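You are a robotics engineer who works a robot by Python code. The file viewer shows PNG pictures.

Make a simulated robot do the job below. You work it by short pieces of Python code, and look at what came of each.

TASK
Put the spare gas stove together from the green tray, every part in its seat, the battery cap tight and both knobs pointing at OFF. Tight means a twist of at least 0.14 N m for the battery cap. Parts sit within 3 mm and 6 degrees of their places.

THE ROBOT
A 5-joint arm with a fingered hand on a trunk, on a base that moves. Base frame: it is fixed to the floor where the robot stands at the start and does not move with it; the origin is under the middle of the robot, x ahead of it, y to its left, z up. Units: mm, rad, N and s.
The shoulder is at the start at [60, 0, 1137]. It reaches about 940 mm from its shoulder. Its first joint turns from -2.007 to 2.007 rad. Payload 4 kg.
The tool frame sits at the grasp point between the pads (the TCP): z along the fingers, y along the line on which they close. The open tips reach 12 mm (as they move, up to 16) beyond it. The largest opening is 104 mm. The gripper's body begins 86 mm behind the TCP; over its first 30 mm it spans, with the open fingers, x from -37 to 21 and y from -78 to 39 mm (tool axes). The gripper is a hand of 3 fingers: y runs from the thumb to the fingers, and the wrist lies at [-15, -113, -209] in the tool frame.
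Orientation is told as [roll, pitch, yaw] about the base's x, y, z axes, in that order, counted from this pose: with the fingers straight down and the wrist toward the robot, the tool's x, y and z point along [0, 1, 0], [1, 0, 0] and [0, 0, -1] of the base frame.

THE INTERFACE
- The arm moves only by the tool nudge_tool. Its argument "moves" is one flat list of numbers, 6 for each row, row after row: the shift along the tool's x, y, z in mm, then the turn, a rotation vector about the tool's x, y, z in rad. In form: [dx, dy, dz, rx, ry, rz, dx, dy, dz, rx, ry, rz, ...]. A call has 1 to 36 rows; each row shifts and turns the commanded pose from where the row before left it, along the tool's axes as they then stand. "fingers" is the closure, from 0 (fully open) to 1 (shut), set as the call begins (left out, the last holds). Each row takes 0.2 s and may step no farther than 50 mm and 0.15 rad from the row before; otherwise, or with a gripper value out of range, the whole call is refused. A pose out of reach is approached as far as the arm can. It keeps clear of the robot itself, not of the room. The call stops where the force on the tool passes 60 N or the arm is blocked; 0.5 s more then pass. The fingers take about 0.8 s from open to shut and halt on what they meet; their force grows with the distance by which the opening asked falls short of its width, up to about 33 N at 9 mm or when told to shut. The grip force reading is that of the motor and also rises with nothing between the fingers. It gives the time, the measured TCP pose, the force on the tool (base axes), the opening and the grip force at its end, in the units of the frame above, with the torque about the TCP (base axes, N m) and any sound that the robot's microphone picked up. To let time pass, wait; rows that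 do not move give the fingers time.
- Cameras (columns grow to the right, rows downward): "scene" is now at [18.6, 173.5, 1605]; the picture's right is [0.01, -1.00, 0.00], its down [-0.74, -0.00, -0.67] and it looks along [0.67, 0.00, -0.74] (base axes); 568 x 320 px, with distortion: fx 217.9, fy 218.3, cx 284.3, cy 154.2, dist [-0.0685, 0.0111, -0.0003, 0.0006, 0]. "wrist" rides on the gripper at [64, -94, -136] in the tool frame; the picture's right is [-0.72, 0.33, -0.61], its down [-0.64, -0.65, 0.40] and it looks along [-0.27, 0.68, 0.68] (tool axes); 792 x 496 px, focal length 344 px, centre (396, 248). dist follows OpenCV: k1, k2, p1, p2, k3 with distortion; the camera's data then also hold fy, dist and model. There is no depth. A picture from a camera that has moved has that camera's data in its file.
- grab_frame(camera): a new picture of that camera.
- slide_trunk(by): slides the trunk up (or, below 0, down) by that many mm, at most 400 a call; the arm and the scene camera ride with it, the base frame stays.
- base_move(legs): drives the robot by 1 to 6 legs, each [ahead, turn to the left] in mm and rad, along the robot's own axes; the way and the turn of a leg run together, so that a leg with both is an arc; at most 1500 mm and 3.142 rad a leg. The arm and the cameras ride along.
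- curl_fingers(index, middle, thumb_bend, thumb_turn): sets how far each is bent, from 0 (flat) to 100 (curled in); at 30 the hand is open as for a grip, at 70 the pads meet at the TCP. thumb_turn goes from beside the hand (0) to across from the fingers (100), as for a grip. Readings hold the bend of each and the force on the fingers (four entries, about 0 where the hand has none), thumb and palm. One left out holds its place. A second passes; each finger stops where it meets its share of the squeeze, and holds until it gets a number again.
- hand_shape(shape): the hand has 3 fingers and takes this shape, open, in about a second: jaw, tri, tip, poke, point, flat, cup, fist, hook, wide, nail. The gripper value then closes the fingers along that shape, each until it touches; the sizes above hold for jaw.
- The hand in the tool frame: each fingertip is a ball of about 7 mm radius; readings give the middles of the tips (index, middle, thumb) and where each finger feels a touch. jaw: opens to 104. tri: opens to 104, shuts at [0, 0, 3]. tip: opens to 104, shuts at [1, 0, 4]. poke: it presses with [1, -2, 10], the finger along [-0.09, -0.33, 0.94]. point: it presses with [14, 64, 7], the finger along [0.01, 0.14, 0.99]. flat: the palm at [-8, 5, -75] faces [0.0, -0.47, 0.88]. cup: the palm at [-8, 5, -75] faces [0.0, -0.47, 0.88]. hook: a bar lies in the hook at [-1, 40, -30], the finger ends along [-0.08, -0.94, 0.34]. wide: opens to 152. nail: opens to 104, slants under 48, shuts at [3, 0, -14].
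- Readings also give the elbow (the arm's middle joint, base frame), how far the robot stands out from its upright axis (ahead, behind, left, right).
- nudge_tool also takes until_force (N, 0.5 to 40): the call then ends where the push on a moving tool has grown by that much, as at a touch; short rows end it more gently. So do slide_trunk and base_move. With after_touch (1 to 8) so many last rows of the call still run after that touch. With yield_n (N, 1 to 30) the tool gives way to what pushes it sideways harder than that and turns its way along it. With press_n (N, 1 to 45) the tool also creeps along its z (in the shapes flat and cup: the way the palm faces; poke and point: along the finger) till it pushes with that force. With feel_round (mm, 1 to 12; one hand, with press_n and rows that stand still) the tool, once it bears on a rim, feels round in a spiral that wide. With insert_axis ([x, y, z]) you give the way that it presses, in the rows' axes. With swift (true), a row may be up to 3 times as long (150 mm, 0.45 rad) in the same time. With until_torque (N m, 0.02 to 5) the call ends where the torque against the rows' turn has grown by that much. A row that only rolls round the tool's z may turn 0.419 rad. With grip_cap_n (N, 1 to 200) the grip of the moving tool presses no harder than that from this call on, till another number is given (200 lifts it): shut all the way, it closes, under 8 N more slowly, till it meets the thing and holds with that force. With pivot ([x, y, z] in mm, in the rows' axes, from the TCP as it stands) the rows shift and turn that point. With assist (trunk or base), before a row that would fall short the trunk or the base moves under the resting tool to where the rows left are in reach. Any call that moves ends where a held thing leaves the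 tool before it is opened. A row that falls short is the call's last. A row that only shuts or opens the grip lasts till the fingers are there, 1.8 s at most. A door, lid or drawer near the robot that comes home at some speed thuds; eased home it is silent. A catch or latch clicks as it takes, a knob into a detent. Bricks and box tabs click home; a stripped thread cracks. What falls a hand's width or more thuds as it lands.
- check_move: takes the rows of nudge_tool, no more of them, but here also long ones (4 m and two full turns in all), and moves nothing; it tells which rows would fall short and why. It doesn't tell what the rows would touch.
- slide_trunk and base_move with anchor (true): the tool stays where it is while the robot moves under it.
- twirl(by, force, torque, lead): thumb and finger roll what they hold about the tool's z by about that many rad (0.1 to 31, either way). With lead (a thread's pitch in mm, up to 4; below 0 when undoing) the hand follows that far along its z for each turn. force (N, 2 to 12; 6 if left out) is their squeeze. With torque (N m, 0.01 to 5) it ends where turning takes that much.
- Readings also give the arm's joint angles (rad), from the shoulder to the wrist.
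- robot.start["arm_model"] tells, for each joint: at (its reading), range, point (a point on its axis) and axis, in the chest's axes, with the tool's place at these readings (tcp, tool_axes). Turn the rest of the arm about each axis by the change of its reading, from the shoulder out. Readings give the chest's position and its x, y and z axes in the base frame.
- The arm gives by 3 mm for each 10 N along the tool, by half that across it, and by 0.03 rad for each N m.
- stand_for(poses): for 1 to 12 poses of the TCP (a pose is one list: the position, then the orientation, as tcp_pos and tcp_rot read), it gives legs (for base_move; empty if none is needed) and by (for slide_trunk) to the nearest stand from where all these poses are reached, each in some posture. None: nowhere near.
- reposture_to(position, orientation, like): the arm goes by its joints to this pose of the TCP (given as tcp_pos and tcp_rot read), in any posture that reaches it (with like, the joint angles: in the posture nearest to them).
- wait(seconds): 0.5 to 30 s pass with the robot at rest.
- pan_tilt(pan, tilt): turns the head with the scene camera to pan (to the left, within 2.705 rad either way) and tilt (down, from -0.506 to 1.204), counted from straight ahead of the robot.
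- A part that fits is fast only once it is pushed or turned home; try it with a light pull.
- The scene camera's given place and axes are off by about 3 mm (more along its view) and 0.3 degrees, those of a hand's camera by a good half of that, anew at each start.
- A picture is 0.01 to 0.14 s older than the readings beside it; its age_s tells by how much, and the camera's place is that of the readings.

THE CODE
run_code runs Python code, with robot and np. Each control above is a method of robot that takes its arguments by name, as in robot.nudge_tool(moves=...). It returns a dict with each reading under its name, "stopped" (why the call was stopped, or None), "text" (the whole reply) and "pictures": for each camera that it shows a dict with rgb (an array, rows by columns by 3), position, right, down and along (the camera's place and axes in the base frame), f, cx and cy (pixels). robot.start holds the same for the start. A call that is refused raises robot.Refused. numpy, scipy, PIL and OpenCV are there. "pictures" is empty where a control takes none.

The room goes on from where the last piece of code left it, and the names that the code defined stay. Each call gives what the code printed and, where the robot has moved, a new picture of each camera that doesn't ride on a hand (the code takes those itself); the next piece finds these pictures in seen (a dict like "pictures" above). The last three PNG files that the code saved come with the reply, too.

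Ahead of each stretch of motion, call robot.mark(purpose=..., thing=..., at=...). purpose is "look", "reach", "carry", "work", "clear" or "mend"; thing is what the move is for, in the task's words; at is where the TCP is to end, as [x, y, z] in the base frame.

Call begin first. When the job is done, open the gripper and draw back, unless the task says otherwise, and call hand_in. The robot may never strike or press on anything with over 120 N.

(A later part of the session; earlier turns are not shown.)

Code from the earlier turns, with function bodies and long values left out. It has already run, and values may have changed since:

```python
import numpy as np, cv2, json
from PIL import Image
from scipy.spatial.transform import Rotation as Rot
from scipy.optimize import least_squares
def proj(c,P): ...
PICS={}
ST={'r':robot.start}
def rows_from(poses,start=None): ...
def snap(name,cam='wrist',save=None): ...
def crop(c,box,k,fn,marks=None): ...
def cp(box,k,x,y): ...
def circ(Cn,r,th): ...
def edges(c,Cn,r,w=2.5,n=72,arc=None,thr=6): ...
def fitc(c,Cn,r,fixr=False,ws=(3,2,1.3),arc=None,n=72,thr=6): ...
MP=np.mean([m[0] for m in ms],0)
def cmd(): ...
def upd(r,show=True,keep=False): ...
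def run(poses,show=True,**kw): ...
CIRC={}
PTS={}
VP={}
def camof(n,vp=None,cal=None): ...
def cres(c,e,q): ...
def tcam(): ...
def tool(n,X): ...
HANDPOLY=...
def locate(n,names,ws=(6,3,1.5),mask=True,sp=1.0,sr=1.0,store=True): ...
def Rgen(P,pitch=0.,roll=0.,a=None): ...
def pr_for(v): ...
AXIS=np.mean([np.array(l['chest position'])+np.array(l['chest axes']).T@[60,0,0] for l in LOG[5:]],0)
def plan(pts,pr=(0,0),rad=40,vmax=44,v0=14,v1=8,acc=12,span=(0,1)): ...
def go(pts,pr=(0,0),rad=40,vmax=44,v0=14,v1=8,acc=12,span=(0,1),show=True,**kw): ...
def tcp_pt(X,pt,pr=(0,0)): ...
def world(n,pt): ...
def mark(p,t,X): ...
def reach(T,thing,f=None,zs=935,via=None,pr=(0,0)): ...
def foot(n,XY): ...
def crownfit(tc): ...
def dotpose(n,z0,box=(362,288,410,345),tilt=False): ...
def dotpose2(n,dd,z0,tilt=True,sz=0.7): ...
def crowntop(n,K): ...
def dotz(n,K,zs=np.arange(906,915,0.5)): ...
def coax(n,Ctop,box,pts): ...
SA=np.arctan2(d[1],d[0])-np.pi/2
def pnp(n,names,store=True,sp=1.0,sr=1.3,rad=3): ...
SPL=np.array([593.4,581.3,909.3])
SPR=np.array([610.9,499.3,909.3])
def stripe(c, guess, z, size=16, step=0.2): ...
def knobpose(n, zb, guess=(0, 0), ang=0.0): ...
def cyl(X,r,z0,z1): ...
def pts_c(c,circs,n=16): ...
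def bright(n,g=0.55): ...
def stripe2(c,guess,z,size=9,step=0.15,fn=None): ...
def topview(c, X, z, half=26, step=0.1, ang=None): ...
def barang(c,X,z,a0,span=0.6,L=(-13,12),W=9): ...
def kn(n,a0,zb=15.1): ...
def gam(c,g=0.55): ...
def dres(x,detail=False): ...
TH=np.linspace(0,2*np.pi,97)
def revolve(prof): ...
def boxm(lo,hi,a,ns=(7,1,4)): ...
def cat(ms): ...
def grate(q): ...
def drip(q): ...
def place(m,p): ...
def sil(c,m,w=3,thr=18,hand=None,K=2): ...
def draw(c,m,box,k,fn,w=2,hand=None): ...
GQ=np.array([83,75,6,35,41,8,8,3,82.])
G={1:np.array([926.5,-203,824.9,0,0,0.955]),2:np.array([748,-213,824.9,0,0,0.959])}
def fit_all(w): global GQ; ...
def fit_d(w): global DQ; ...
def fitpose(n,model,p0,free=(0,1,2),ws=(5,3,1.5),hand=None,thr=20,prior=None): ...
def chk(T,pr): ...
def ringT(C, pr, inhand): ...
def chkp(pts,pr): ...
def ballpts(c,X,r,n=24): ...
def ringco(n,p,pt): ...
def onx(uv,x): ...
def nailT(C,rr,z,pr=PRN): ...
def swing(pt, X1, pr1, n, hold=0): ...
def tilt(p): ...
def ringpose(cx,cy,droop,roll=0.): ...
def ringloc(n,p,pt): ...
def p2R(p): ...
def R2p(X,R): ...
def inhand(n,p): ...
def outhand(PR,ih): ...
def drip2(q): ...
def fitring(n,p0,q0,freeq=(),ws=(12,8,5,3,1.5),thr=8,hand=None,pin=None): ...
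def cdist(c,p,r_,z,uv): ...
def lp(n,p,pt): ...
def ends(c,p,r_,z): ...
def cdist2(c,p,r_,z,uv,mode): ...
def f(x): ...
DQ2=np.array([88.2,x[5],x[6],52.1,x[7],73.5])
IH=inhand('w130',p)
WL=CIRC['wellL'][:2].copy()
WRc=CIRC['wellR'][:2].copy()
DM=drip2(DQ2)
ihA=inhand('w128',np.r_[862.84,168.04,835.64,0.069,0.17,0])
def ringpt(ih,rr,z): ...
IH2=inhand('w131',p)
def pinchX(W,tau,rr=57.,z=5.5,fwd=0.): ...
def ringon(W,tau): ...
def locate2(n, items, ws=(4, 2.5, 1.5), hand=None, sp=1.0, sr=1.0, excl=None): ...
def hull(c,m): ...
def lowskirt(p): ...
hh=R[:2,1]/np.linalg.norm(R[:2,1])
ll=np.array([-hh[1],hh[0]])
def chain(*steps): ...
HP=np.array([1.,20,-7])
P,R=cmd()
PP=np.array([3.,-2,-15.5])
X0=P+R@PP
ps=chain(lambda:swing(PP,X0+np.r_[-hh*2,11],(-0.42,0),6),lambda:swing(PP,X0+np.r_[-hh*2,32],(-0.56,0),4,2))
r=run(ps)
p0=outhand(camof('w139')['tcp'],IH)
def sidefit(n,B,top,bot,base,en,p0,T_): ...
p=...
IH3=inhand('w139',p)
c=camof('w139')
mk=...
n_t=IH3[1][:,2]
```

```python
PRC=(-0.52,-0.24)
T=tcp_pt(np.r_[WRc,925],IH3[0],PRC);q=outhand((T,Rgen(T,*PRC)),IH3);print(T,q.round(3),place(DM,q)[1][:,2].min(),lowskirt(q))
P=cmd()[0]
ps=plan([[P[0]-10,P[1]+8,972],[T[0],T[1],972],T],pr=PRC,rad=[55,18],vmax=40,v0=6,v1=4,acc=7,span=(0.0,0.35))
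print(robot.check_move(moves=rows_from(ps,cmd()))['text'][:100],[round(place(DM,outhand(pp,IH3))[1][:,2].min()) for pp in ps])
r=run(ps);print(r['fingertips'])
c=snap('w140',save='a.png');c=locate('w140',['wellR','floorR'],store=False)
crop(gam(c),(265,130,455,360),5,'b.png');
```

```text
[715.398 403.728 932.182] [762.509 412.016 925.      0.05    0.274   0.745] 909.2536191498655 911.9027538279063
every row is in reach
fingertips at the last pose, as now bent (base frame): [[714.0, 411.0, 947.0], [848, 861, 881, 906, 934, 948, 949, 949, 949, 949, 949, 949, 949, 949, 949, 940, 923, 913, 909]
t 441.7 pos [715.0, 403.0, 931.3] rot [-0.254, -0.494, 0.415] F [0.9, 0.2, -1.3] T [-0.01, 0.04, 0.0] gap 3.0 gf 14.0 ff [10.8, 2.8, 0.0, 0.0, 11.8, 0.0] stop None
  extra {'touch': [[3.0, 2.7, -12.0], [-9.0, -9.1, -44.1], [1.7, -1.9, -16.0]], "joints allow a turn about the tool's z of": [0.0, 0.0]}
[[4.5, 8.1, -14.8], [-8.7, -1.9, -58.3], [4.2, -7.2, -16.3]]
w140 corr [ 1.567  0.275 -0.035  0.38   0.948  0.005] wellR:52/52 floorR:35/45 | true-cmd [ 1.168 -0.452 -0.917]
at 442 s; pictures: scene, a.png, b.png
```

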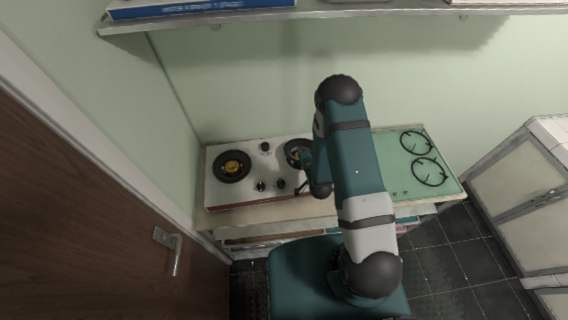

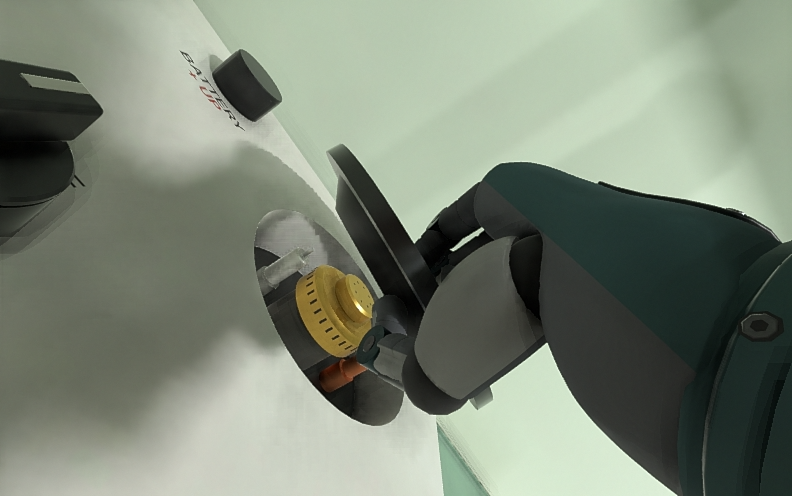

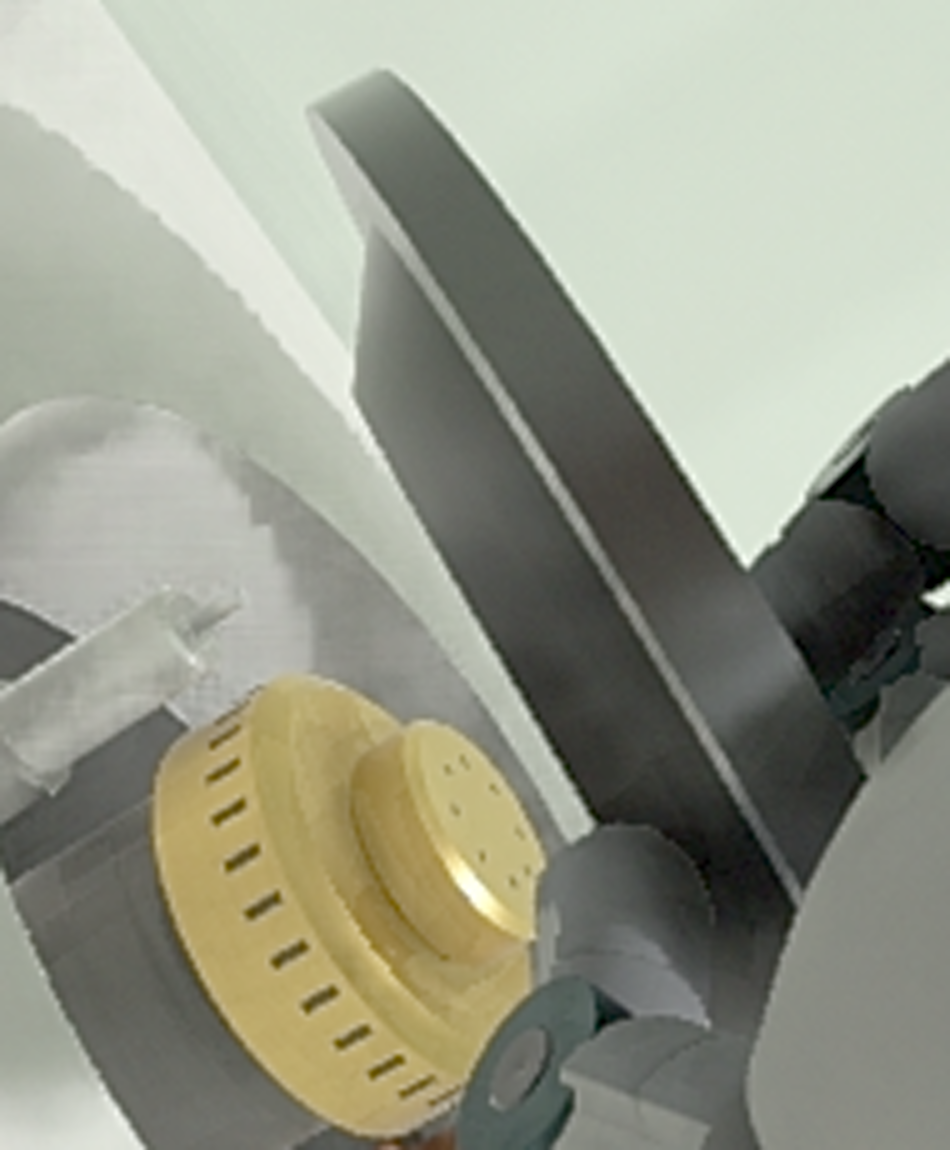

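```python
p0=outhand(c['tcp'],IH3)
p=sidefit('w140',((265,130),5),[(400,78),(450,140),(500,205),(560,288),(620,375),(700,497),(750,572),(865,778)],[(340,143),(390,208),(460,312),(520,408),(600,543),(700,718),(802,897)],[(380,440),(440,555),(500,665),(550,750),(595,822)],[(385,68),(307,107),(355,390)],p0,ST['r']['touch'])
IH4=inhand('w140',p);R=cmd()[1];d=WRc-AXIS[:2];yaw=np.arctan2(d[1],d[0])-0.03;hh=np.array([np.cos(yaw),np.sin(yaw)]);ll=np.array([-hh[1],hh[0]])
print('h,l',(p[:2]-WRc)@hh,(p[:2]-WRc)@ll,'droop',p[3:5]@ll,'roll',p[3:5]@hh,'skirt low',lowskirt(p))
print('camera',c['position'],'knob',SPR,np.linalg.norm(c['position'][:2]-SPR[:2]))
PQ=np.array([3.,0,-15.3]);X=world('w140',PQ);print('pinch',(X[:2]-WRc)@hh,(X[:2]-WRc)@ll,X[2],lp('w140',p,PQ))
for tau,pr in((0.27,(-0.5,-0.24)),(0.23,(-0.2,-0.1)),(0.155,(-0.07,0))):
    Q=tcp_pt(pinchX(WRc,tau,58.5,5),PQ,pr);Rq=Rgen(Q,*pr);cam=Q+Rq@MP;print(tau,Q.round(0),'cam',cam.round(0),np.linalg.norm(cam[:2]-SPR[:2]).round(0))
```

```text
[765.3   410.197 922.936   0.043   0.285   0.   ] [-1.7  2.1  2.4  2.   1.2  0.  -1.9  0.   0.5 -0.8 -1.5 -1.5 -0.7  0.4  0.1 -1.8  0.4  1.4  0.6 -1.2  0.8 -1.2  0.4 -0.9 -0.2] [1.1 0.4 0.6 0.3 0.6]
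tool [-5.414 37.798 32.159] droop 0.244 roll 0.155 lowest 906.6 [array([56.9,  3.4]), array([87.1, 21. ]), array([62.7,  3.4])]
h,l 2.424295401021319 -2.2856202435337973 droop 0.2731790252475114 roll 0.09309042238289335 skirt low 908.9576542349982
camera [552.111 433.928 987.298] knob [610.9 499.3 909.3] 87.91810460841461
pinch -54.81372876403498 4.540966217587931 943.6496987246848 (np.float64(61.1337775020175), np.float64(3.8104116691248615))
0.27 [717. 399. 916.] cam [554. 433. 976.] 88.0
0.23 [711. 399. 908.] cam [ 578.  440. 1017.] 67.0
0.155 [707. 399. 896.] cam [ 594.  445. 1025.] 57.0
at 442 s; pictures: none, as the robot has not moved
```

```python
P,R=cmd();err=world('w140',PQ)-(P+R@PQ);print(err)
lat=np.r_[ll*6.3,0]
r=run(swing(PQ,pinchX(WRc,0.265,60.5,3.8)+lat-0.6*err,(-0.5,-0.23),5,0));print(r['fingertips'])
r=run(swing(PQ,pinchX(WRc,0.235,59.5,4)+lat-0.6*err,(-0.2,-0.05),7,0),grip_cap_n=5,fingers=1.0);print(r['fingertips'])
c=snap('w141',save='a.png');p0=ringon(WRc,0.235);ex=hull(camof('w141'),place(DM,p0))
c=locate2('w141',[(CIRC['wellR'][:3],74.9,(0.2+1.1,0.2+2.9)),(CIRC['bcapb'][:3],CIRC['bcapb'][3],(2.6,4.6))],excl=ex)
p,_=fitring('w141',p0,DQ2,ws=(12,8,5,3,1.5));print('h,l',(p[:2]-WRc)@hh,(p[:2]-WRc)@ll,'skirt low',lowskirt(p),[np.round(lp('w141',p,t),1) for t in ST['r']['fingertips']])
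def burner_marks(c,W): return np.vstack([proj(c,circ(np.r_[W,895.3],74.9,TH[::2])),proj(c,circ(np.r_[W,911.5],15,TH[::6])),proj(c,[np.r_[W+s_*42*np.array([-np.sin(SA),np.cos(SA)]),904] for s_ in(1,-1)])])
I,Q_,N=sil(c,place(DM,p),2,thr=8)
crop(gam(c),(255,100,475,400),3,'b.png',np.vstack([burner_marks(c,WRc),proj(c,place(DM,p)[1][I])]));
```

```text
[ 1.198 -0.393 -0.912]
t 443.3 pos [713.5, 403.9, 913.9] rot [-0.236, -0.479, 0.41] F [0.7, 0.3, -0.8] T [-0.02, -0.01, -0.05] gap 2.9 gf 14.0 ff [10.8, 1.7, 0.1, 0.1, 10.8, 0.1] stop None
  extra {'touch': [[2.4, 2.0, -11.6], [-8.4, -9.8, -44.3], [2.6, -2.7, -16.0]], "joints allow a turn about the tool's z of": [0.0, 0.0]}
[[4.5, 8.1, -14.8], [-8.7, -1.9, -58.3], [3.5, -7.8, -15.4]]
t 445.1 pos [708.5, 405.5, 909.0] rot [-0.036, -0.196, 0.229] F [0.9, -0.1, -0.5] T [0.01, -0.01, 0.0] gap 4.7 gf 5.3 ff [4.7, 0.1, 0.0, 0.0, 4.3, 0.0] stop None
  extra {'touch': [[1.7, 3.1, -10.5], None, [1.7, -3.7, -16.8]], "joints allow a turn about the tool's z of": [0.0, 0.0]}
[[4.5, 9.7, -14.7], [-8.6, -2.8, -57.9], [2.9, -8.5, -14.0]]
w141 corr [-0.21  0.24 -0.13  0.    0.    0.01] [(33, 0.12)] true-cmd [0.2 0.2 0.9]
w141 pose [759.391 412.806 905.386  -0.037   0.254   0.   ] tool [-4.2 49.7 13.6] n 79 res 0.13 sd [0.1 0.1 0.1 0.1 0.1]  droop 0.255 roll 0.022 lowest 890.9
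h,l -2.928077639440506 1.330620908610252 skirt low 894.2463137029524 [array([49.2,  7.5]), array([78.5, 41.5]), array([64.8, -1. ])]
at 445 s; pictures: scene, a.png, b.png
```

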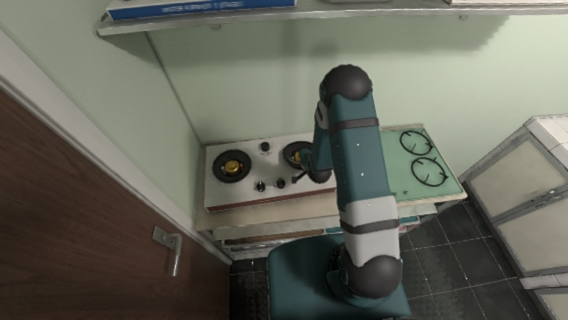

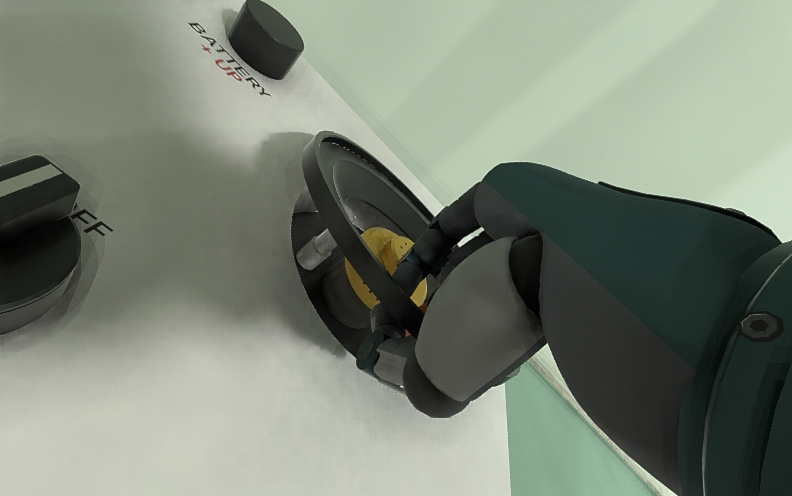

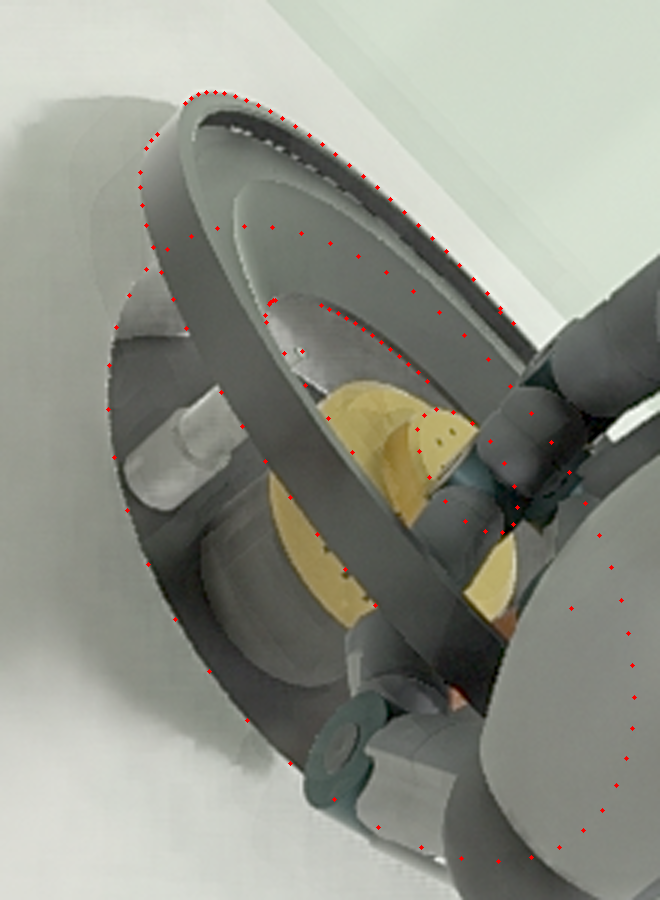

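```python
P,R=cmd()
TB=np.array([3.2,-8.5,-14.6]);Xc=P+R@TB;Xt=world('w141',TB);print(Xc,Xt,(Xt[:2]-WRc)@hh,(Xt[:2]-WRc)@ll)
tau=0.155;ds=-(65+88.2);dz=-1.5-11.6
want_h=88.2+ds*np.cos(tau)+dz*np.sin(tau)+1.0;print(want_h)
X1=np.r_[Xc[:2]+hh*(want_h-(Xt[:2]-WRc)@hh)-ll*1.5,906-(Xt[2]-Xc[2])]
Xm=Xc+(X1-Xc)*[1,1,0.25]
r=run(chain(lambda:swing(TB,Xm,(-0.18,-0.04),2),lambda:swing(TB,X1,(-0.1,0),5)));print(r['fingertips'])
c=snap('w142',save='a.png')
c=locate2('w142',[(CIRC['wellR'][:3],74.9,(0.2+1.5,0.2+2.9)),(np.r_[WRc,911.4],15.3,(-0.9,1.0))])
p,_=fitring('w142',ringon(WRc,0.14),DQ2,ws=(8,5,3,1.5));print('h,l',(p[:2]-WRc)@hh,(p[:2]-WRc)@ll,'skirt low',lowskirt(p),[np.round(lp('w142',p,t),1) for t in ST['r']['fingertips']],world('w142',r['fingertips'][2]))
I,Q_,N=sil(c,place(DM,p),2,thr=8)
crop(gam(c),(255,90,485,400),3,'b.png',np.vstack([burner_marks(c,WRc),proj(c,place(DM,p)[1][I])]));
```

```text
[696.356 406.592 920.471] [696.583 406.83  921.414] -65.79991075830847 6.593540123485911
-64.18574581532752
t 446.9 pos [707.9, 404.3, 890.3] rot [-0.002, -0.098, 0.186] F [-0.4, -1.3, 0.9] T [0.05, -0.16, -0.03] gap 5.9 gf 5.2 ff [7.2, 0.0, 0.0, 0.0, 7.1, 0.1] stop None
  extra {'touch': [[4.1, 3.8, -12.8], None, [2.1, -5.7, -17.7]], "joints allow a turn about the tool's z of": [0.0, 0.0]}
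[[4.1, 8.5, -15.9], [-9.0, -2.2, -56.2], [2.8, -10.2, -14.1]]
w142 corr [ 0.56 -0.27  1.29  0.03 -0.08 -0.02] [(33, 0.11), (7, 0.11)] true-cmd [-0.1 -0.   0.2]
w142 pose [762.35  411.855 895.505  -0.02    0.136   0.   ] tool [-2.3 54.5  1.4] n 84 res 0.11 sd [0.1 0.1 0.1 0.2 0.1]  droop 0.137 roll 0.005 lowest 887.7
h,l -0.1849042292940508 -0.13002528993592888 skirt low 894.9127508157379 [array([49.2,  6.1]), array([68.9, 42.9]), array([66.8, -0. ])] [696.606 404.675 904.62 ]
at 447 s; pictures: scene, a.png, b.png
```

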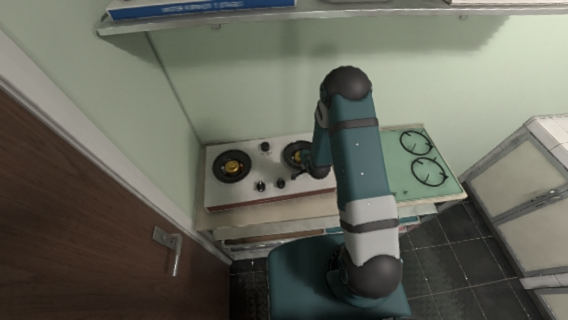

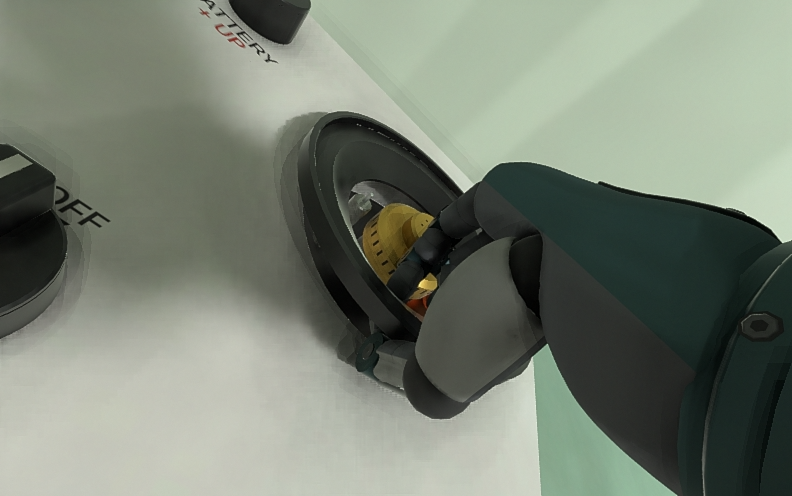

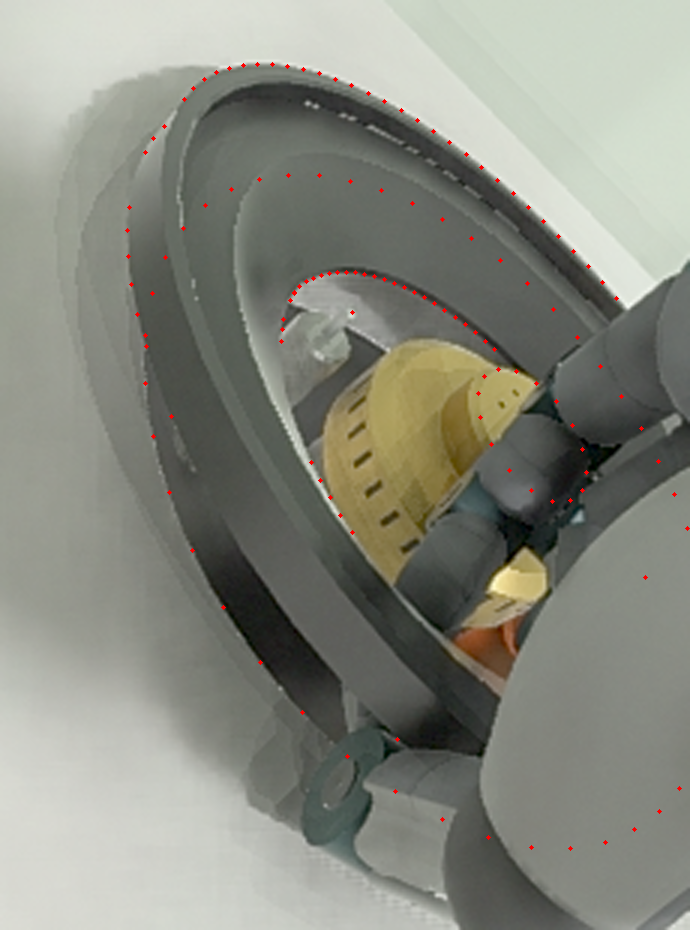

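```python
P,R=cmd();mark('clear','drip tray',P-np.r_[hh*16,-3])
for g,b_,up in((18,2.5,1.4),(30,8,2.4),(43,14,3.2)):
    Q=P+np.r_[-hh*b_,up];r=run([(Q,Rgen(Q,-0.08,0))],fingers=1-g/104);print('   ',r['fingertips'],r.get('heard'))
    if r['stopped'] and 'left the tool' not in r['stopped'] or np.linalg.norm(r['contact_force'])>8: break
c=snap('w143',save='a.png')
c=locate2('w143',[(np.r_[WRc,911.4],15.3,(-1.2,1.2))])
p,_=fitring('w143',ringon(WRc,0.02),DQ2,ws=(12,8,5,3,1.5));print('h,l',(p[:2]-WRc)@hh,(p[:2]-WRc)@ll,'skirt low',lowskirt(p),[np.round(lp('w143',p,t),1) for t in ST['r']['fingertips']],world('w143',r['fingertips'][2]))
mk=np.vstack([proj(c,circ(np.r_[WRc,904.3],88.2,TH[::2])),burner_marks(c,WRc)[49:]])
crop(gam(c),(255,70,505,400),3,'b.png',mk);
```

```text
t 447.5 pos [705.8, 402.1, 892.8] rot [0.0, -0.081, 0.183] F [0.7, 0.0, -0.8] T [-0.01, 0.04, 0.03] gap 10.0 gf 0.1 ff [0.0, 0.1, 0.0, 0.0, 0.5, 0.0] stop None
  extra {'touch': [None, None, [1.6, -7.2, -18.7]], "joints allow a turn about the tool's z of": [0.0, 0.0]}
    [[4.2, 11.1, -15.3], [-9.0, -2.2, -56.2], [2.1, -12.5, -14.2]] None
t 448.2 pos [702.1, 401.4, 894.2] rot [-0.002, -0.08, 0.183] F [-1.1, 0.1, 0.7] T [0.0, -0.03, 0.0] gap 36.8 gf 0.0 ff [0.0, 0.1, 0.0, 0.0, 0.4, 0.0] stop None
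  extra {"joints allow a turn about the tool's z of": [0.0, 0.0]}
    [[1.5, 20.7, -13.8], [-8.7, -3.5, -47.9], [2.3, -28.7, -16.7]] None
t 448.9 pos [695.3, 402.8, 894.3] rot [0.0, -0.079, 0.185] F [0.0, 0.7, 0.6] T [0.0, 0.0, 0.02] gap 42.7 gf 0.0 ff [0.0, 0.0, 0.0, 0.0, 0.0, 0.0] stop None
  extra {"joints allow a turn about the tool's z of": [0.0, 0.0]}
    [[1.0, 27.8, -14.1], [-8.7, -3.5, -47.9], [1.2, -30.0, -15.3]] None
w143 corr [ 0.37 -0.55  0.91  0.02 -0.05 -0.04] [(16, 0.13)] true-cmd [0.9 0.7 0.6]
w143 pose [764.699 412.061 883.386   0.003  -0.001   0.   ] tool [-3.1 68.5 17.3] n 87 res 0.15 sd [0.5 0.1 0.4 0.2 0.2]  droop -0.001 roll 0.002 lowest 883.2
h,l 2.1635978864097147 -0.344417898398198 skirt low 894.7452676917912 [array([43.2, 28.1]), array([77. , 59.4]), array([100.8,  24.8])] [664.868 397.706 908.098]
at 449 s; pictures: scene, a.png, b.png
```

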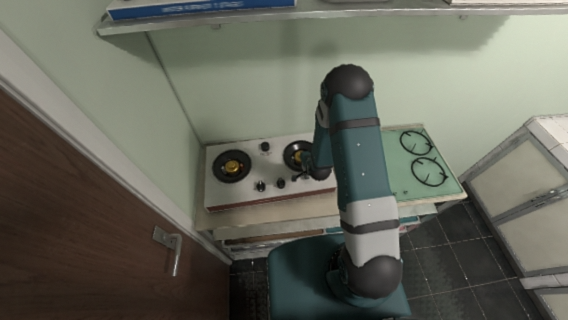

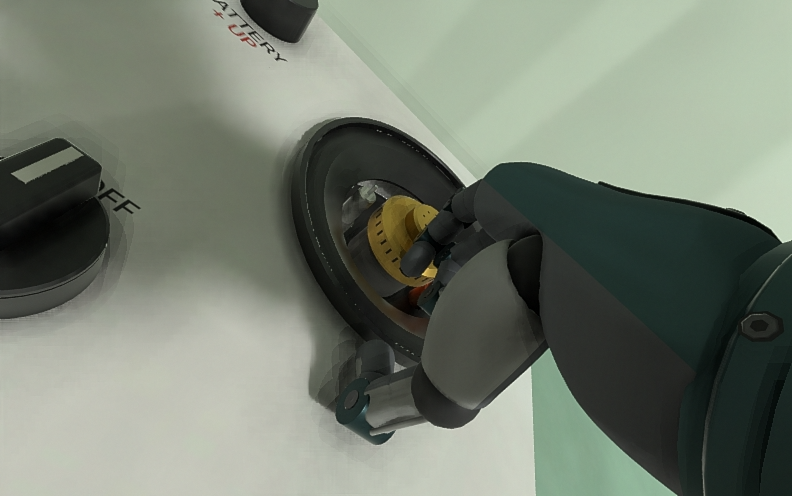

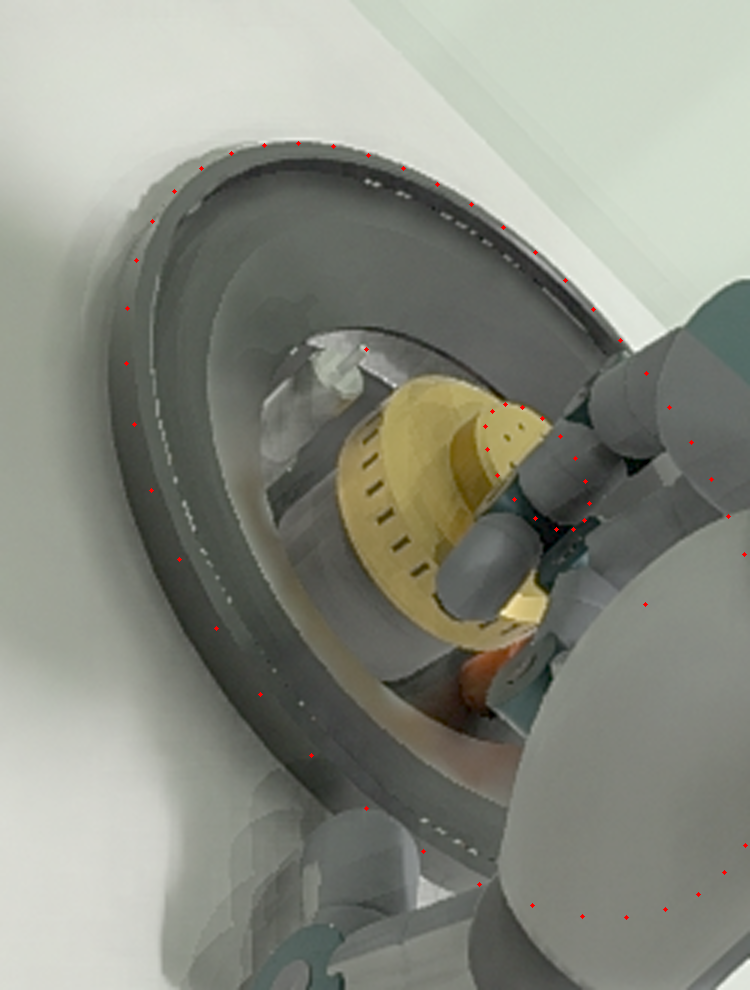

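```python
print(CIRC['bcapb'],CIRC['bcapt'],PTS['plus'],CIRC['whR'],CIRC['cuR'],CIRC['jetR'],CIRC['jetL'],CIRC['whL'],CIRC['cuL'])
# the right knob's foot circle as seen in well-located views
for n in('w105','w106','w107','w109','w140','w141','w142'):
    c=camof(n);az=np.arctan2(*(c['position'][:2]-SPR[:2])[::-1])
    try:
        b=fitc(c,[SPR[0],SPR[1],897.3],18.9,fixr=True,arc=(az-1.1,az+1.1),n=40,ws=(5,3,1.5),thr=4);print(n,b[0].round(2),round(b[3],2),len(b[2]))
    except Exception as e: print(n,'-')
c=camof('w143');az=np.arctan2(*(c['position'][:2]-SPR[:2])[::-1])
mk=np.vstack([proj(c,circ(np.r_[SPR[:2],897.3],18.9,TH[::2])),proj(c,circ(CIRC['bcapb'][:3],CIRC['bcapb'][3],TH[::2])),proj(c,[PTS['plus']])])
crop(gam(c),(0,0,340,340),3,'a.png',mk);
```

```text
[655.085 121.055 824.858  21.205] [654.991 120.999 849.206  20.947] [758.632 584.929 895.361] [753.708 452.995 868.397   8.129] [771.603 371.038 868.389   8.131] [762.505 412.046 870.862   6.039] [695.022 724.236 870.842   6.067] [686.233 765.296 868.406   8.166] [704.039 683.302 868.393   8.067]
w105 [611.3  499.23 897.3 ] 0.07 36
w106 [611.26 499.38 897.3 ] 0.05 29
w107 [609.64 499.1  897.3 ] 0.27 20
w109 [609.67 499.1  897.3 ] 0.27 21
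w140 [611.08 498.83 897.3 ] 0.0 1
w141 [610.7  499.62 897.3 ] 0.03 14
w142 [610.54 499.6  897.3 ] 0.02 16
at 449 s; pictures: a.png
```

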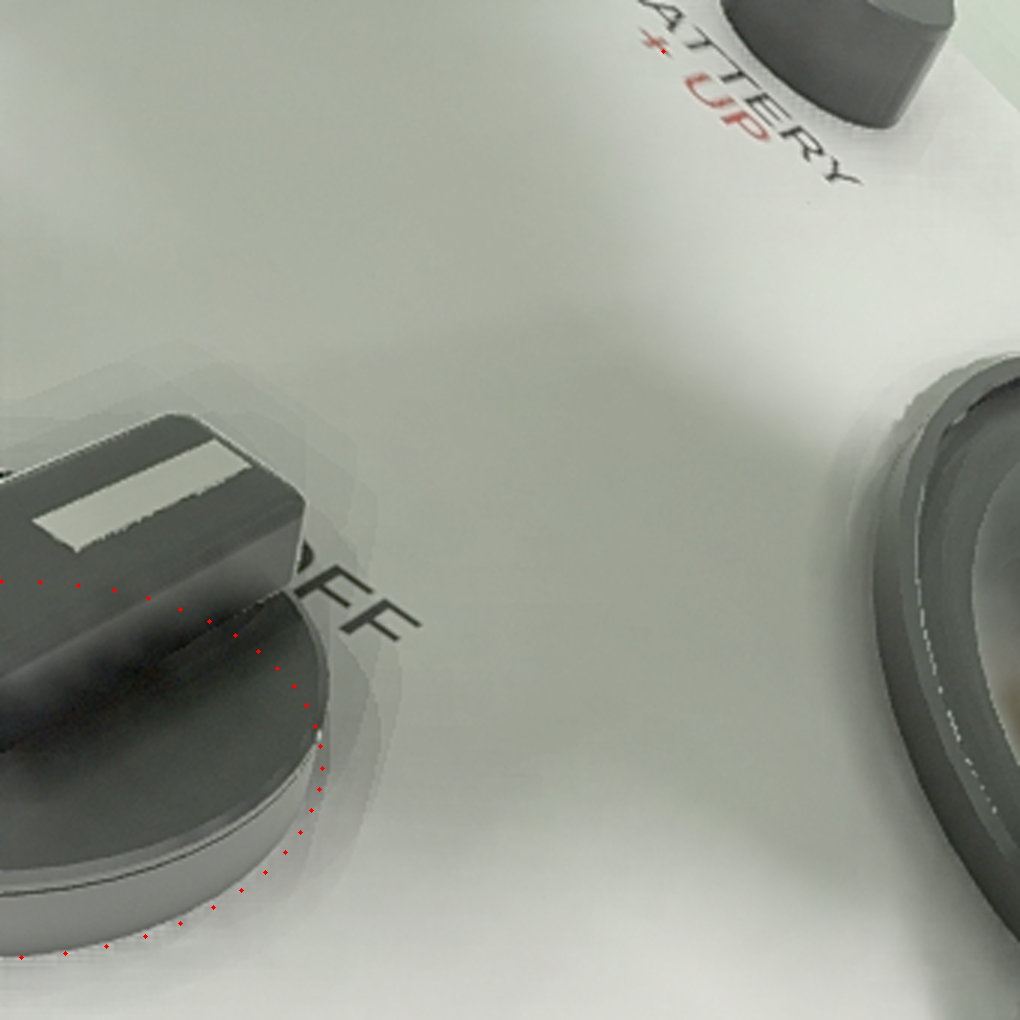

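```python
ob=[]
C0=np.array([803.4,584,896.7,21.1])
for w_ in(4,2,1.3):
    ob=[]
    for n in('w92','w93','w94','w96','w131','w140','w141'):
        c=camof(n);az=np.arctan2(*(c['position'][:2]-C0[:2])[::-1]);e=edges(c,C0[:3],C0[3],w_,30,(az-1.2,az+1.2),8)
        if len(e):ob.append((c,e))
    o=least_squares(lambda x:np.concatenate([cres(c,e,np.r_[x,21.1])/0.4 for c,e in ob]),C0[:3],loss='cauchy');C0[:3]=o.x
print(C0,np.median(np.abs(o.fun))*0.4);BC=C0.copy()
def locate3(n,items,pts=(),ws=(5,3,1.5),hand=None,sp=1.2,sr=1.2,excl=None):
    vp=np.zeros(6);hp=HANDPOLY if hand is None else hand
    for w_ in ws:
        c=camof(n,vp);E_=[]
        for C_,r_,arc in items:
            if (np.array(C_)-c['position'])@c['along']<30: continue
            az=np.arctan2(*(c['position'][:2]-C_[:2])[::-1]);arc=(az-1.15,az+1.15) if arc=='near' else (az+np.pi-1.2,az+np.pi+1.2) if arc=='far' else arc
            e=edges(c,C_,r_,w_,32,arc,6)
            if len(e): e=e[[cv2.pointPolygonTest(hp,(float(u),float(v)),False)<0 and (excl is None or cv2.pointPolygonTest(excl,(float(u),float(v)),True)<-3) for u,v in e]]
            if len(e)>=5:E_.append((e,np.r_[C_,r_]))
        f=lambda x:np.concatenate([cres(camof(n,x),e,q)/0.5 for e,q in E_]+[np.repeat((proj(camof(n,x),[X])[0]-uv)/0.4,3) for X,uv in pts]+[np.repeat(x/np.array([sp]*3+[sr]*3),3)])
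        o=least_squares(f,vp,loss='cauchy',f_scale=1.5);vp=o.x
    VP[n]=vp;c=camof(n);cm=PICS[n]['rd'].get('cmd')
    print(n,'corr',vp.round(2),[(len(e),round(float(np.median(np.abs(cres(c,e,q)))),2)) for e,q in E_],'true-cmd',None if cm is None else (c['tcp'][0]-cm[0]).round(1));return c
LM=[(np.r_[SPR[:2],897.3],18.9,'near'),(np.r_[SPL[:2],897.3],18.9,'near'),(BC[:3],21.1,'near')]
c=locate3('w143',LM,pts=[(PTS['plus'],cp((0,0),3,656,41))])
p=fitpose('w143',DM,np.r_[764.7,412,883.7,0,0,0],free=(0,1),ws=(4,2,1.5),thr=8);print(p[:2]-WRc)
p=fitpose('w143',DM,p,free=(0,1,2),ws=(2,1.5),thr=8);print(p[:2]-WRc);DR=p.copy()
mk=np.vstack([proj(c,circ(np.r_[SPR[:2],897.3],18.9,TH[::2])),proj(c,circ(BC[:3],21.1,TH[::2])),proj(c,[PTS['plus']]),burner_marks(c,WRc)[49:],proj(c,circ(np.r_[WRc,895.3],88.2,TH[::2]))])
crop(gam(c),(0,0,470,380),3,'a.png',mk);
```

```text
[803.324 584.33  895.59   21.1  ] 0.11873785364511658
w143 corr [ 1.02 -1.28  0.27  0.02 -0.03 -2.81] [(17, 0.07), (30, 0.13)] true-cmd [ 1.6 -0.1 -0. ]
w143 pose [764.375 410.762 883.7     0.      0.      0.   ] tool [-3.24 67.53 16.25] n 84 res 0.2 sd [0.077 0.06 ]
[ 1.866 -1.253]
w143 pose [765.063 411.031 883.076   0.      0.      0.   ] tool [-3.1  68.21 16.93] n 88 res 0.13 sd [0.189 0.09  0.166]
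[ 2.554 -0.985]
at 449 s; pictures: a.png
```

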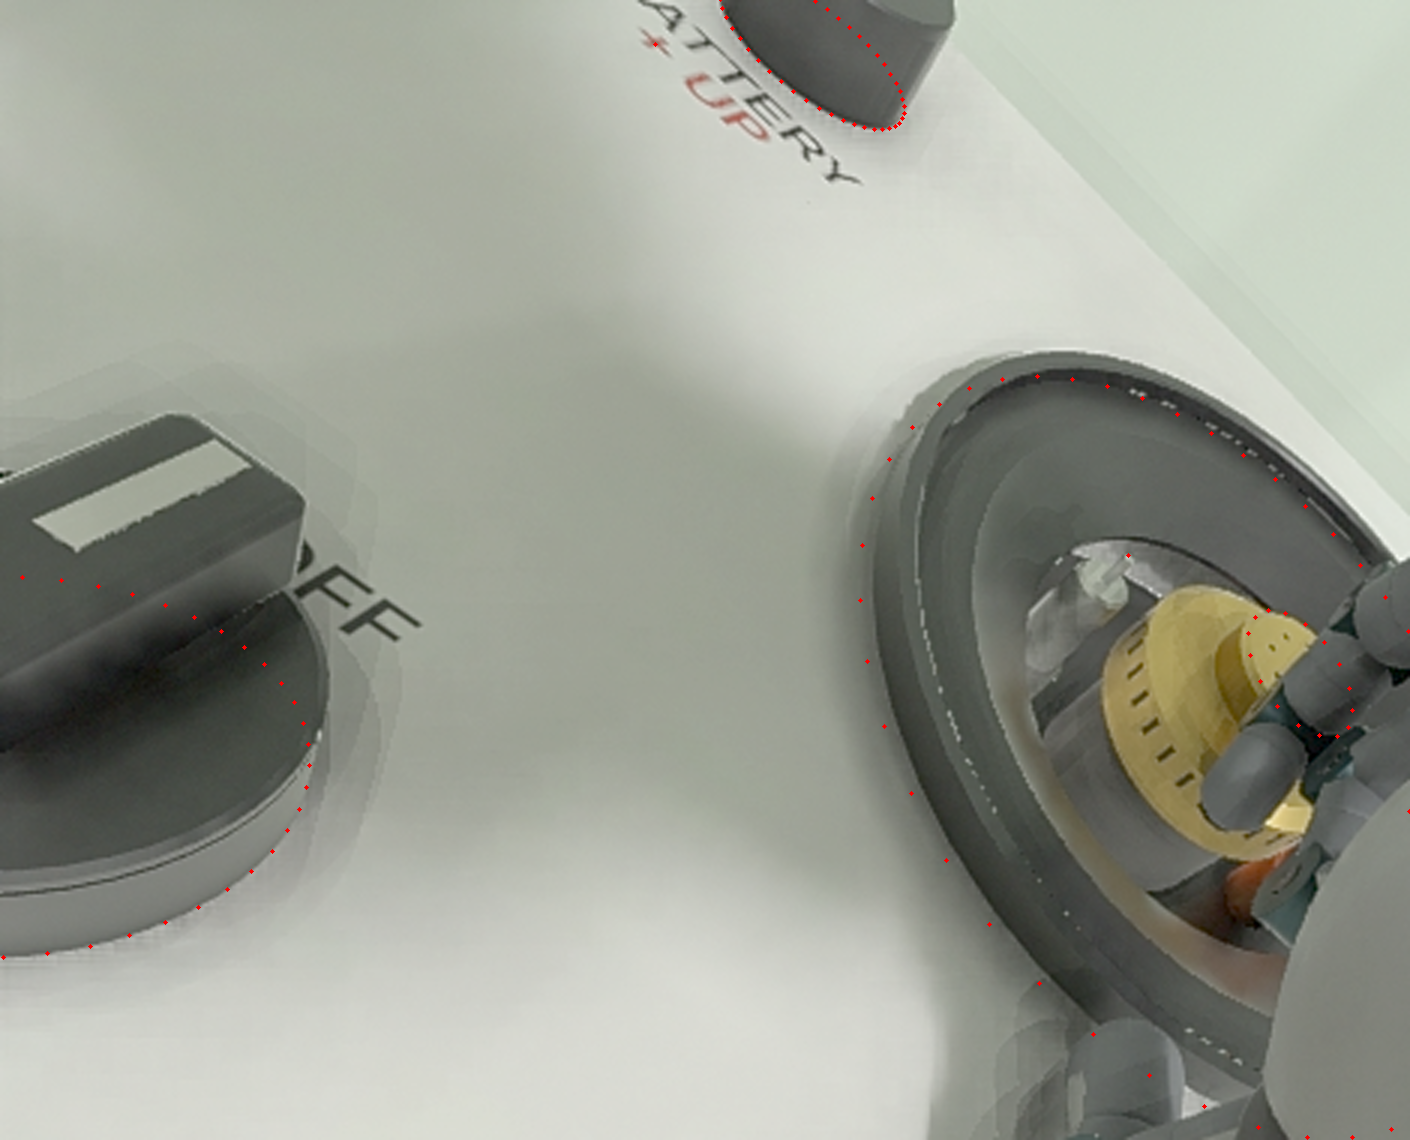

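```python
GM=grate(GQ);ZB=GQ[3]-GQ[5]/2;print(ZB)
FI,FM,FT=np.array([6.,8.5,4.0]),np.array([-11.,8.5,4.6]),np.array([0.2,-9.5,3.0])
GP=np.array([0.,-0.3,3.6])     # middle of the blade between the pads
def yaw_of(R): return np.arctan2(R[1,1],R[0,1])
def solve_pr(X,psi,lean=0.04):
    def f(pr):
        P=tcp_pt(X,GP,pr);R=Rgen(P,*pr);return [R[2,1]-lean,(yaw_of(R)-psi+np.pi)%(2*np.pi)-np.pi]
    pr=least_squares(f,[0,0]).x;return tcp_pt(X,GP,pr),tuple(pr)
RG=52.5
phi=G[2][5]-np.pi/2;ub=np.array([np.cos(phi-np.pi/2),np.sin(phi-np.pi/2)])
Xg=np.r_[G[2][:2]+RG*ub,824.9+ZB];Tg,PRG=solve_pr(Xg,phi+0.02);Rg=Rgen(Tg,*PRG);print(phi,Xg,Tg,PRG,Rg.round(2))
for t in(FI,FM,FT):
    X=Tg+Rg@t;print('r',((X[:2]-G[2][:2])@ub).round(1),'z-mid',(X[2]-824.9-ZB).round(1))
ihG=(Rg.T@(G[2][:3]-Tg),Rg.T@p2R(G[2]))
Tp=tcp_pt(np.r_[WL,898.5],ihG[0],PRG);print(Tp,'prong heading at the left well',outhand((Tp,Rgen(Tp,*PRG)),ihG)[5]%(np.pi/2),'wanted',SA+np.pi/4)
P=cmd()[0];ps=plan([[P[0],P[1],945],[Tg[0],Tg[1],935],[Tg[0],Tg[1],892]],pr=PRG,rad=[22,35],vmax=48,v0=10,v1=8,span=(0.15,0.9));print(len(ps),robot.check_move(moves=rows_from(ps,cmd()))['text'][:60])
```

```text
31.288555955522238
-0.611843812898187 [ 716.878 -255.25   856.189] [ 717.482 -254.637  859.697] (np.float64(-0.07455775860793647), np.float64(-0.3638663890150793)) [[ 0.55  0.83 -0.1 ]
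 [ 0.8  -0.56 -0.22]
 [-0.23  0.04 -0.97]]
r 46.6 z-mid -1.4
r 63.3 z-mid 2.0
r 52.3 z-mid 0.2
[736.939 694.035 933.297] prong heading at the left well 0.94480435910521 wanted 0.9983822806297935
19 every row is in reach
fingertips at the last pose, as now be
at 449 s; pictures: scene
```

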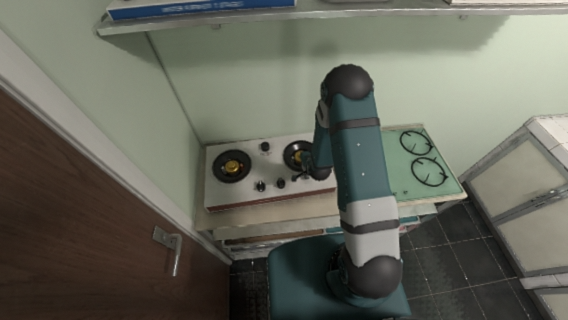

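```python
Tg,PRG=solve_pr(Xg,phi+0.03)
mark('reach','pan support',Tg)
P=cmd()[0]
r=go([[P[0],P[1],945],[Tg[0],Tg[1],935],[Tg[0],Tg[1],895]],pr=PRG,rad=[22,35],vmax=48,v0=10,v1=8,span=(0.15,0.9))
r=upd(robot.hand_shape(shape='jaw'),keep=True)
r=go([Tg+[0,0,19]],pr=PRG,vmax=5,v0=5,v1=4,fingers=0.78,grip_cap_n=200);print(r['fingertips'])
c=snap('w144',save='a.png')
g=fitpose('w144',GM,G[2],free=(0,1,2,5),ws=(8,5,3,1.5),thr=12)
def bladeco(n,g,pt,k=-2):
    # along the prong from the centre, across it, height over the blade's middle
    X=p2R(g).T@(world(n,pt)-g[:3]);a=k*np.pi/2;u=np.array([np.cos(a),np.sin(a)]);return np.round([X[:2]@u,X[:2]@[-u[1],u[0]],X[2]-ZB],1)
print([bladeco('w144',g,t) for t in r['fingertips']])
draw(camof('w144'),place(GM,g),(130,60,480,420),3,'b.png');
```

```text
t 453.2 pos [718.3, -254.6, 895.0] rot [-0.242, -0.037, -0.585] F [0.9, 0.0, 0.6] T [0.01, 0.04, 0.04] gap 42.2 gf 0.1 ff [0.0, 0.0, 0.0, 0.0, 0.0, 0.1] stop None
  extra {"joints allow a turn about the tool's z of": [0.0, 0.0]}
t 454.1 pos [718.4, -254.4, 895.2] rot [-0.243, -0.038, -0.584] F [-0.8, 0.0, -0.1] T [0.0, -0.02, -0.01] gap 94.5 gf 0.0 ff [0.0, 0.1, 0.1, 0.0, 0.1, 0.1] stop None
t 455.4 pos [718.6, -255.2, 878.6] rot [-0.243, -0.038, -0.584] F [-0.2, -0.1, -0.7] T [-0.02, -0.05, -0.01] gap 27.0 gf 0.1 ff [0.0, 0.0, 0.0, 0.0, 0.1, 0.0] stop None
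  extra {"joints allow a turn about the tool's z of": [0.0, 0.0]}
[[5.9, 20.0, 3.9], [-10.8, 18.9, 3.4], [0.3, -23.1, 2.9]]
w144 pose [ 745.931 -212.389  824.201    0.       0.       0.961] tool [62.37 -2.87 40.51] n 200 res 0.19 sd [0.033 0.035 0.054 0.001]
[array([45.4, 22.2, 18.7]), array([61.6, 21.3, 23.1]), array([ 51.7, -20.8,  19.3])]
at 455 s; pictures: scene, a.png, b.png
```

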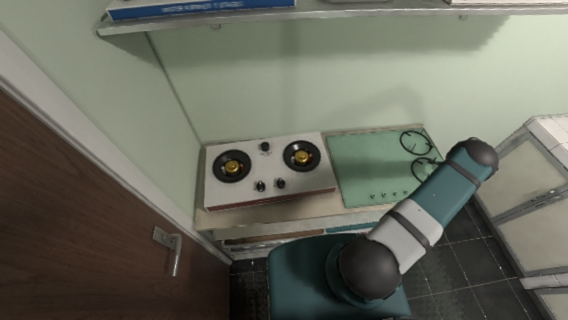

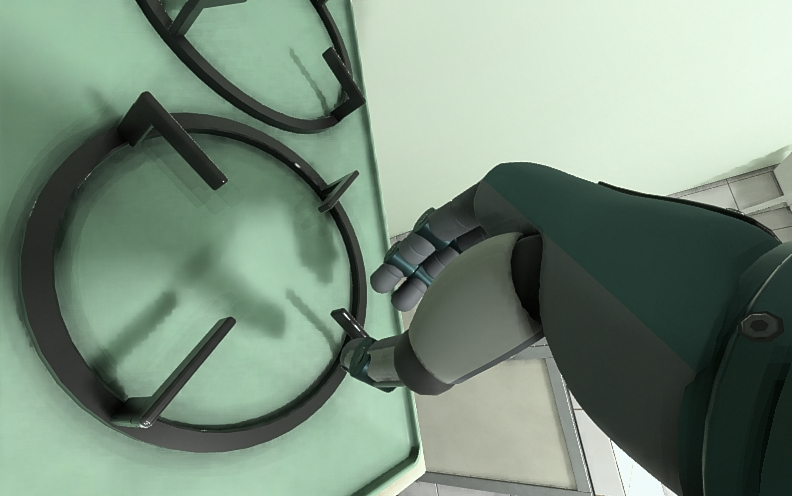

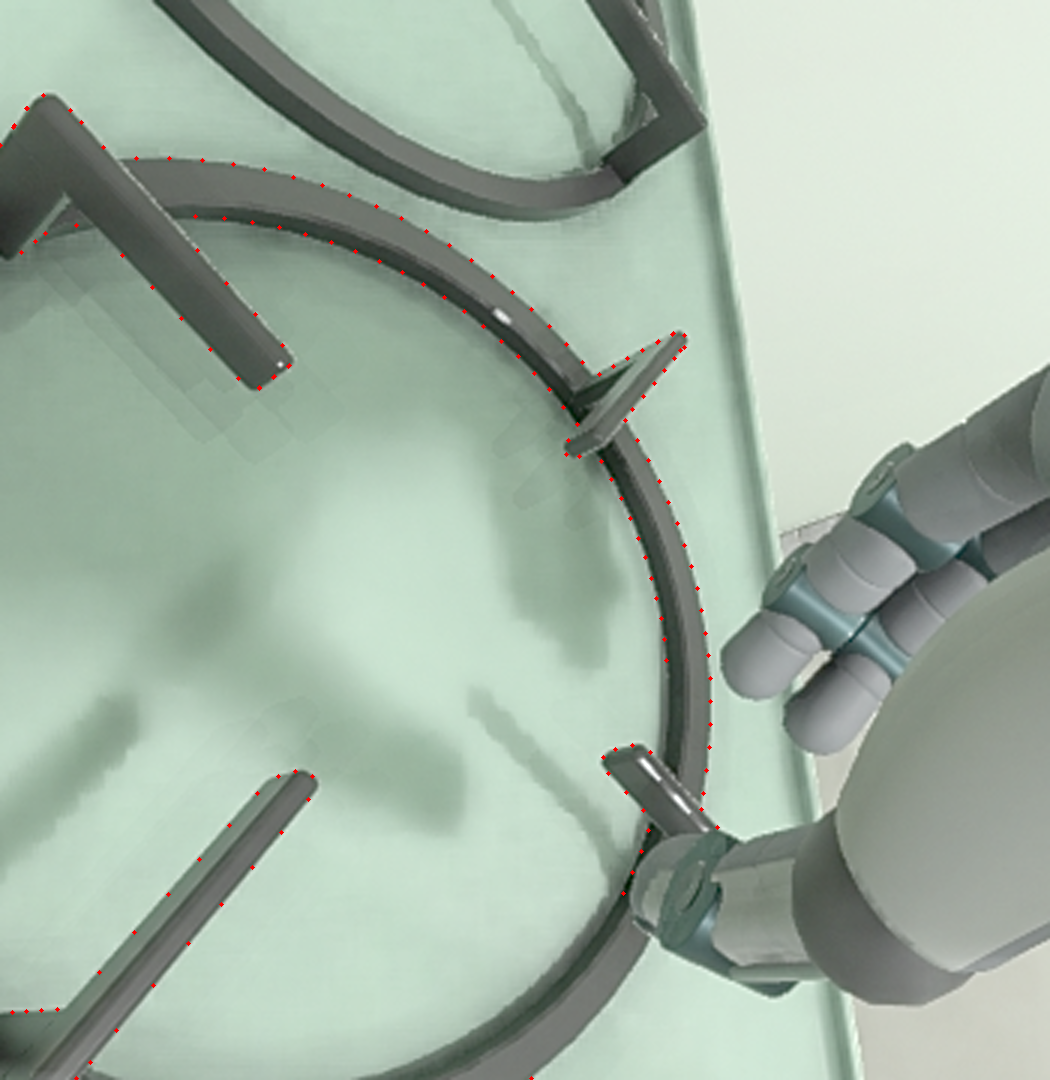

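```python
G2=g.copy();P,R=cmd();Q=P+np.r_[ub*1.2,-20.2]
r=go([Q],pr=PRG,vmax=7,v0=6,v1=3,acc=2,fingers=0.87);print(r['fingertips'])
c=snap('w145');g=fitpose('w145',GM,G2,free=(0,1,2,5),ws=(5,3,1.5),thr=12)
print([bladeco('w145',g,t) for t in r['fingertips']],[bladeco('w145',g,t) for t in (FI,FM,FT)])
a_=-np.pi;Rz=p2R(g)@Rot.from_euler('z',a_).as_matrix();bl=np.array([[x,0,z] for x in np.arange(41,82,4) for z in(ZB-4.4,ZB+4.4)])@Rz.T+g[:3]
crop(bright('w145',0.5),(330,250,440,380),8,'a.png',np.vstack([proj(camof('w145'),bl)]+[ballpts(tcam(),t,r_) for t,r_ in zip(r['fingertips'],(7,7,8))]));
```

```text
t 456.7 pos [719.2, -256.1, 858.0] rot [-0.243, -0.038, -0.584] F [1.0, 0.3, 1.0] T [-0.03, 0.02, -0.01] gap 13.0 gf 0.1 ff [0.1, 0.0, 0.0, 0.0, 0.0, 0.0] stop None
  extra {"joints allow a turn about the tool's z of": [0.0, 0.0]}
[[6.2, 13.5, 4.6], [-11.2, 13.7, 3.9], [-0.1, -15.1, 2.7]]
w145 pose [ 746.835 -212.468  823.784    0.       0.       0.964] tool [58.34 -2.3  20.73] n 171 res 0.17 sd [0.03  0.03  0.048 0.001]
[array([46.4, 15.8, -2.5]), array([63.1, 16.2,  2.4]), array([ 52.7, -12.8,  -0.2])] [array([46.5, 10.8, -2.1]), array([63.2, 11. ,  1.4]), array([52.3, -7.2, -0.4])]
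at 457 s; pictures: scene, a.png
```

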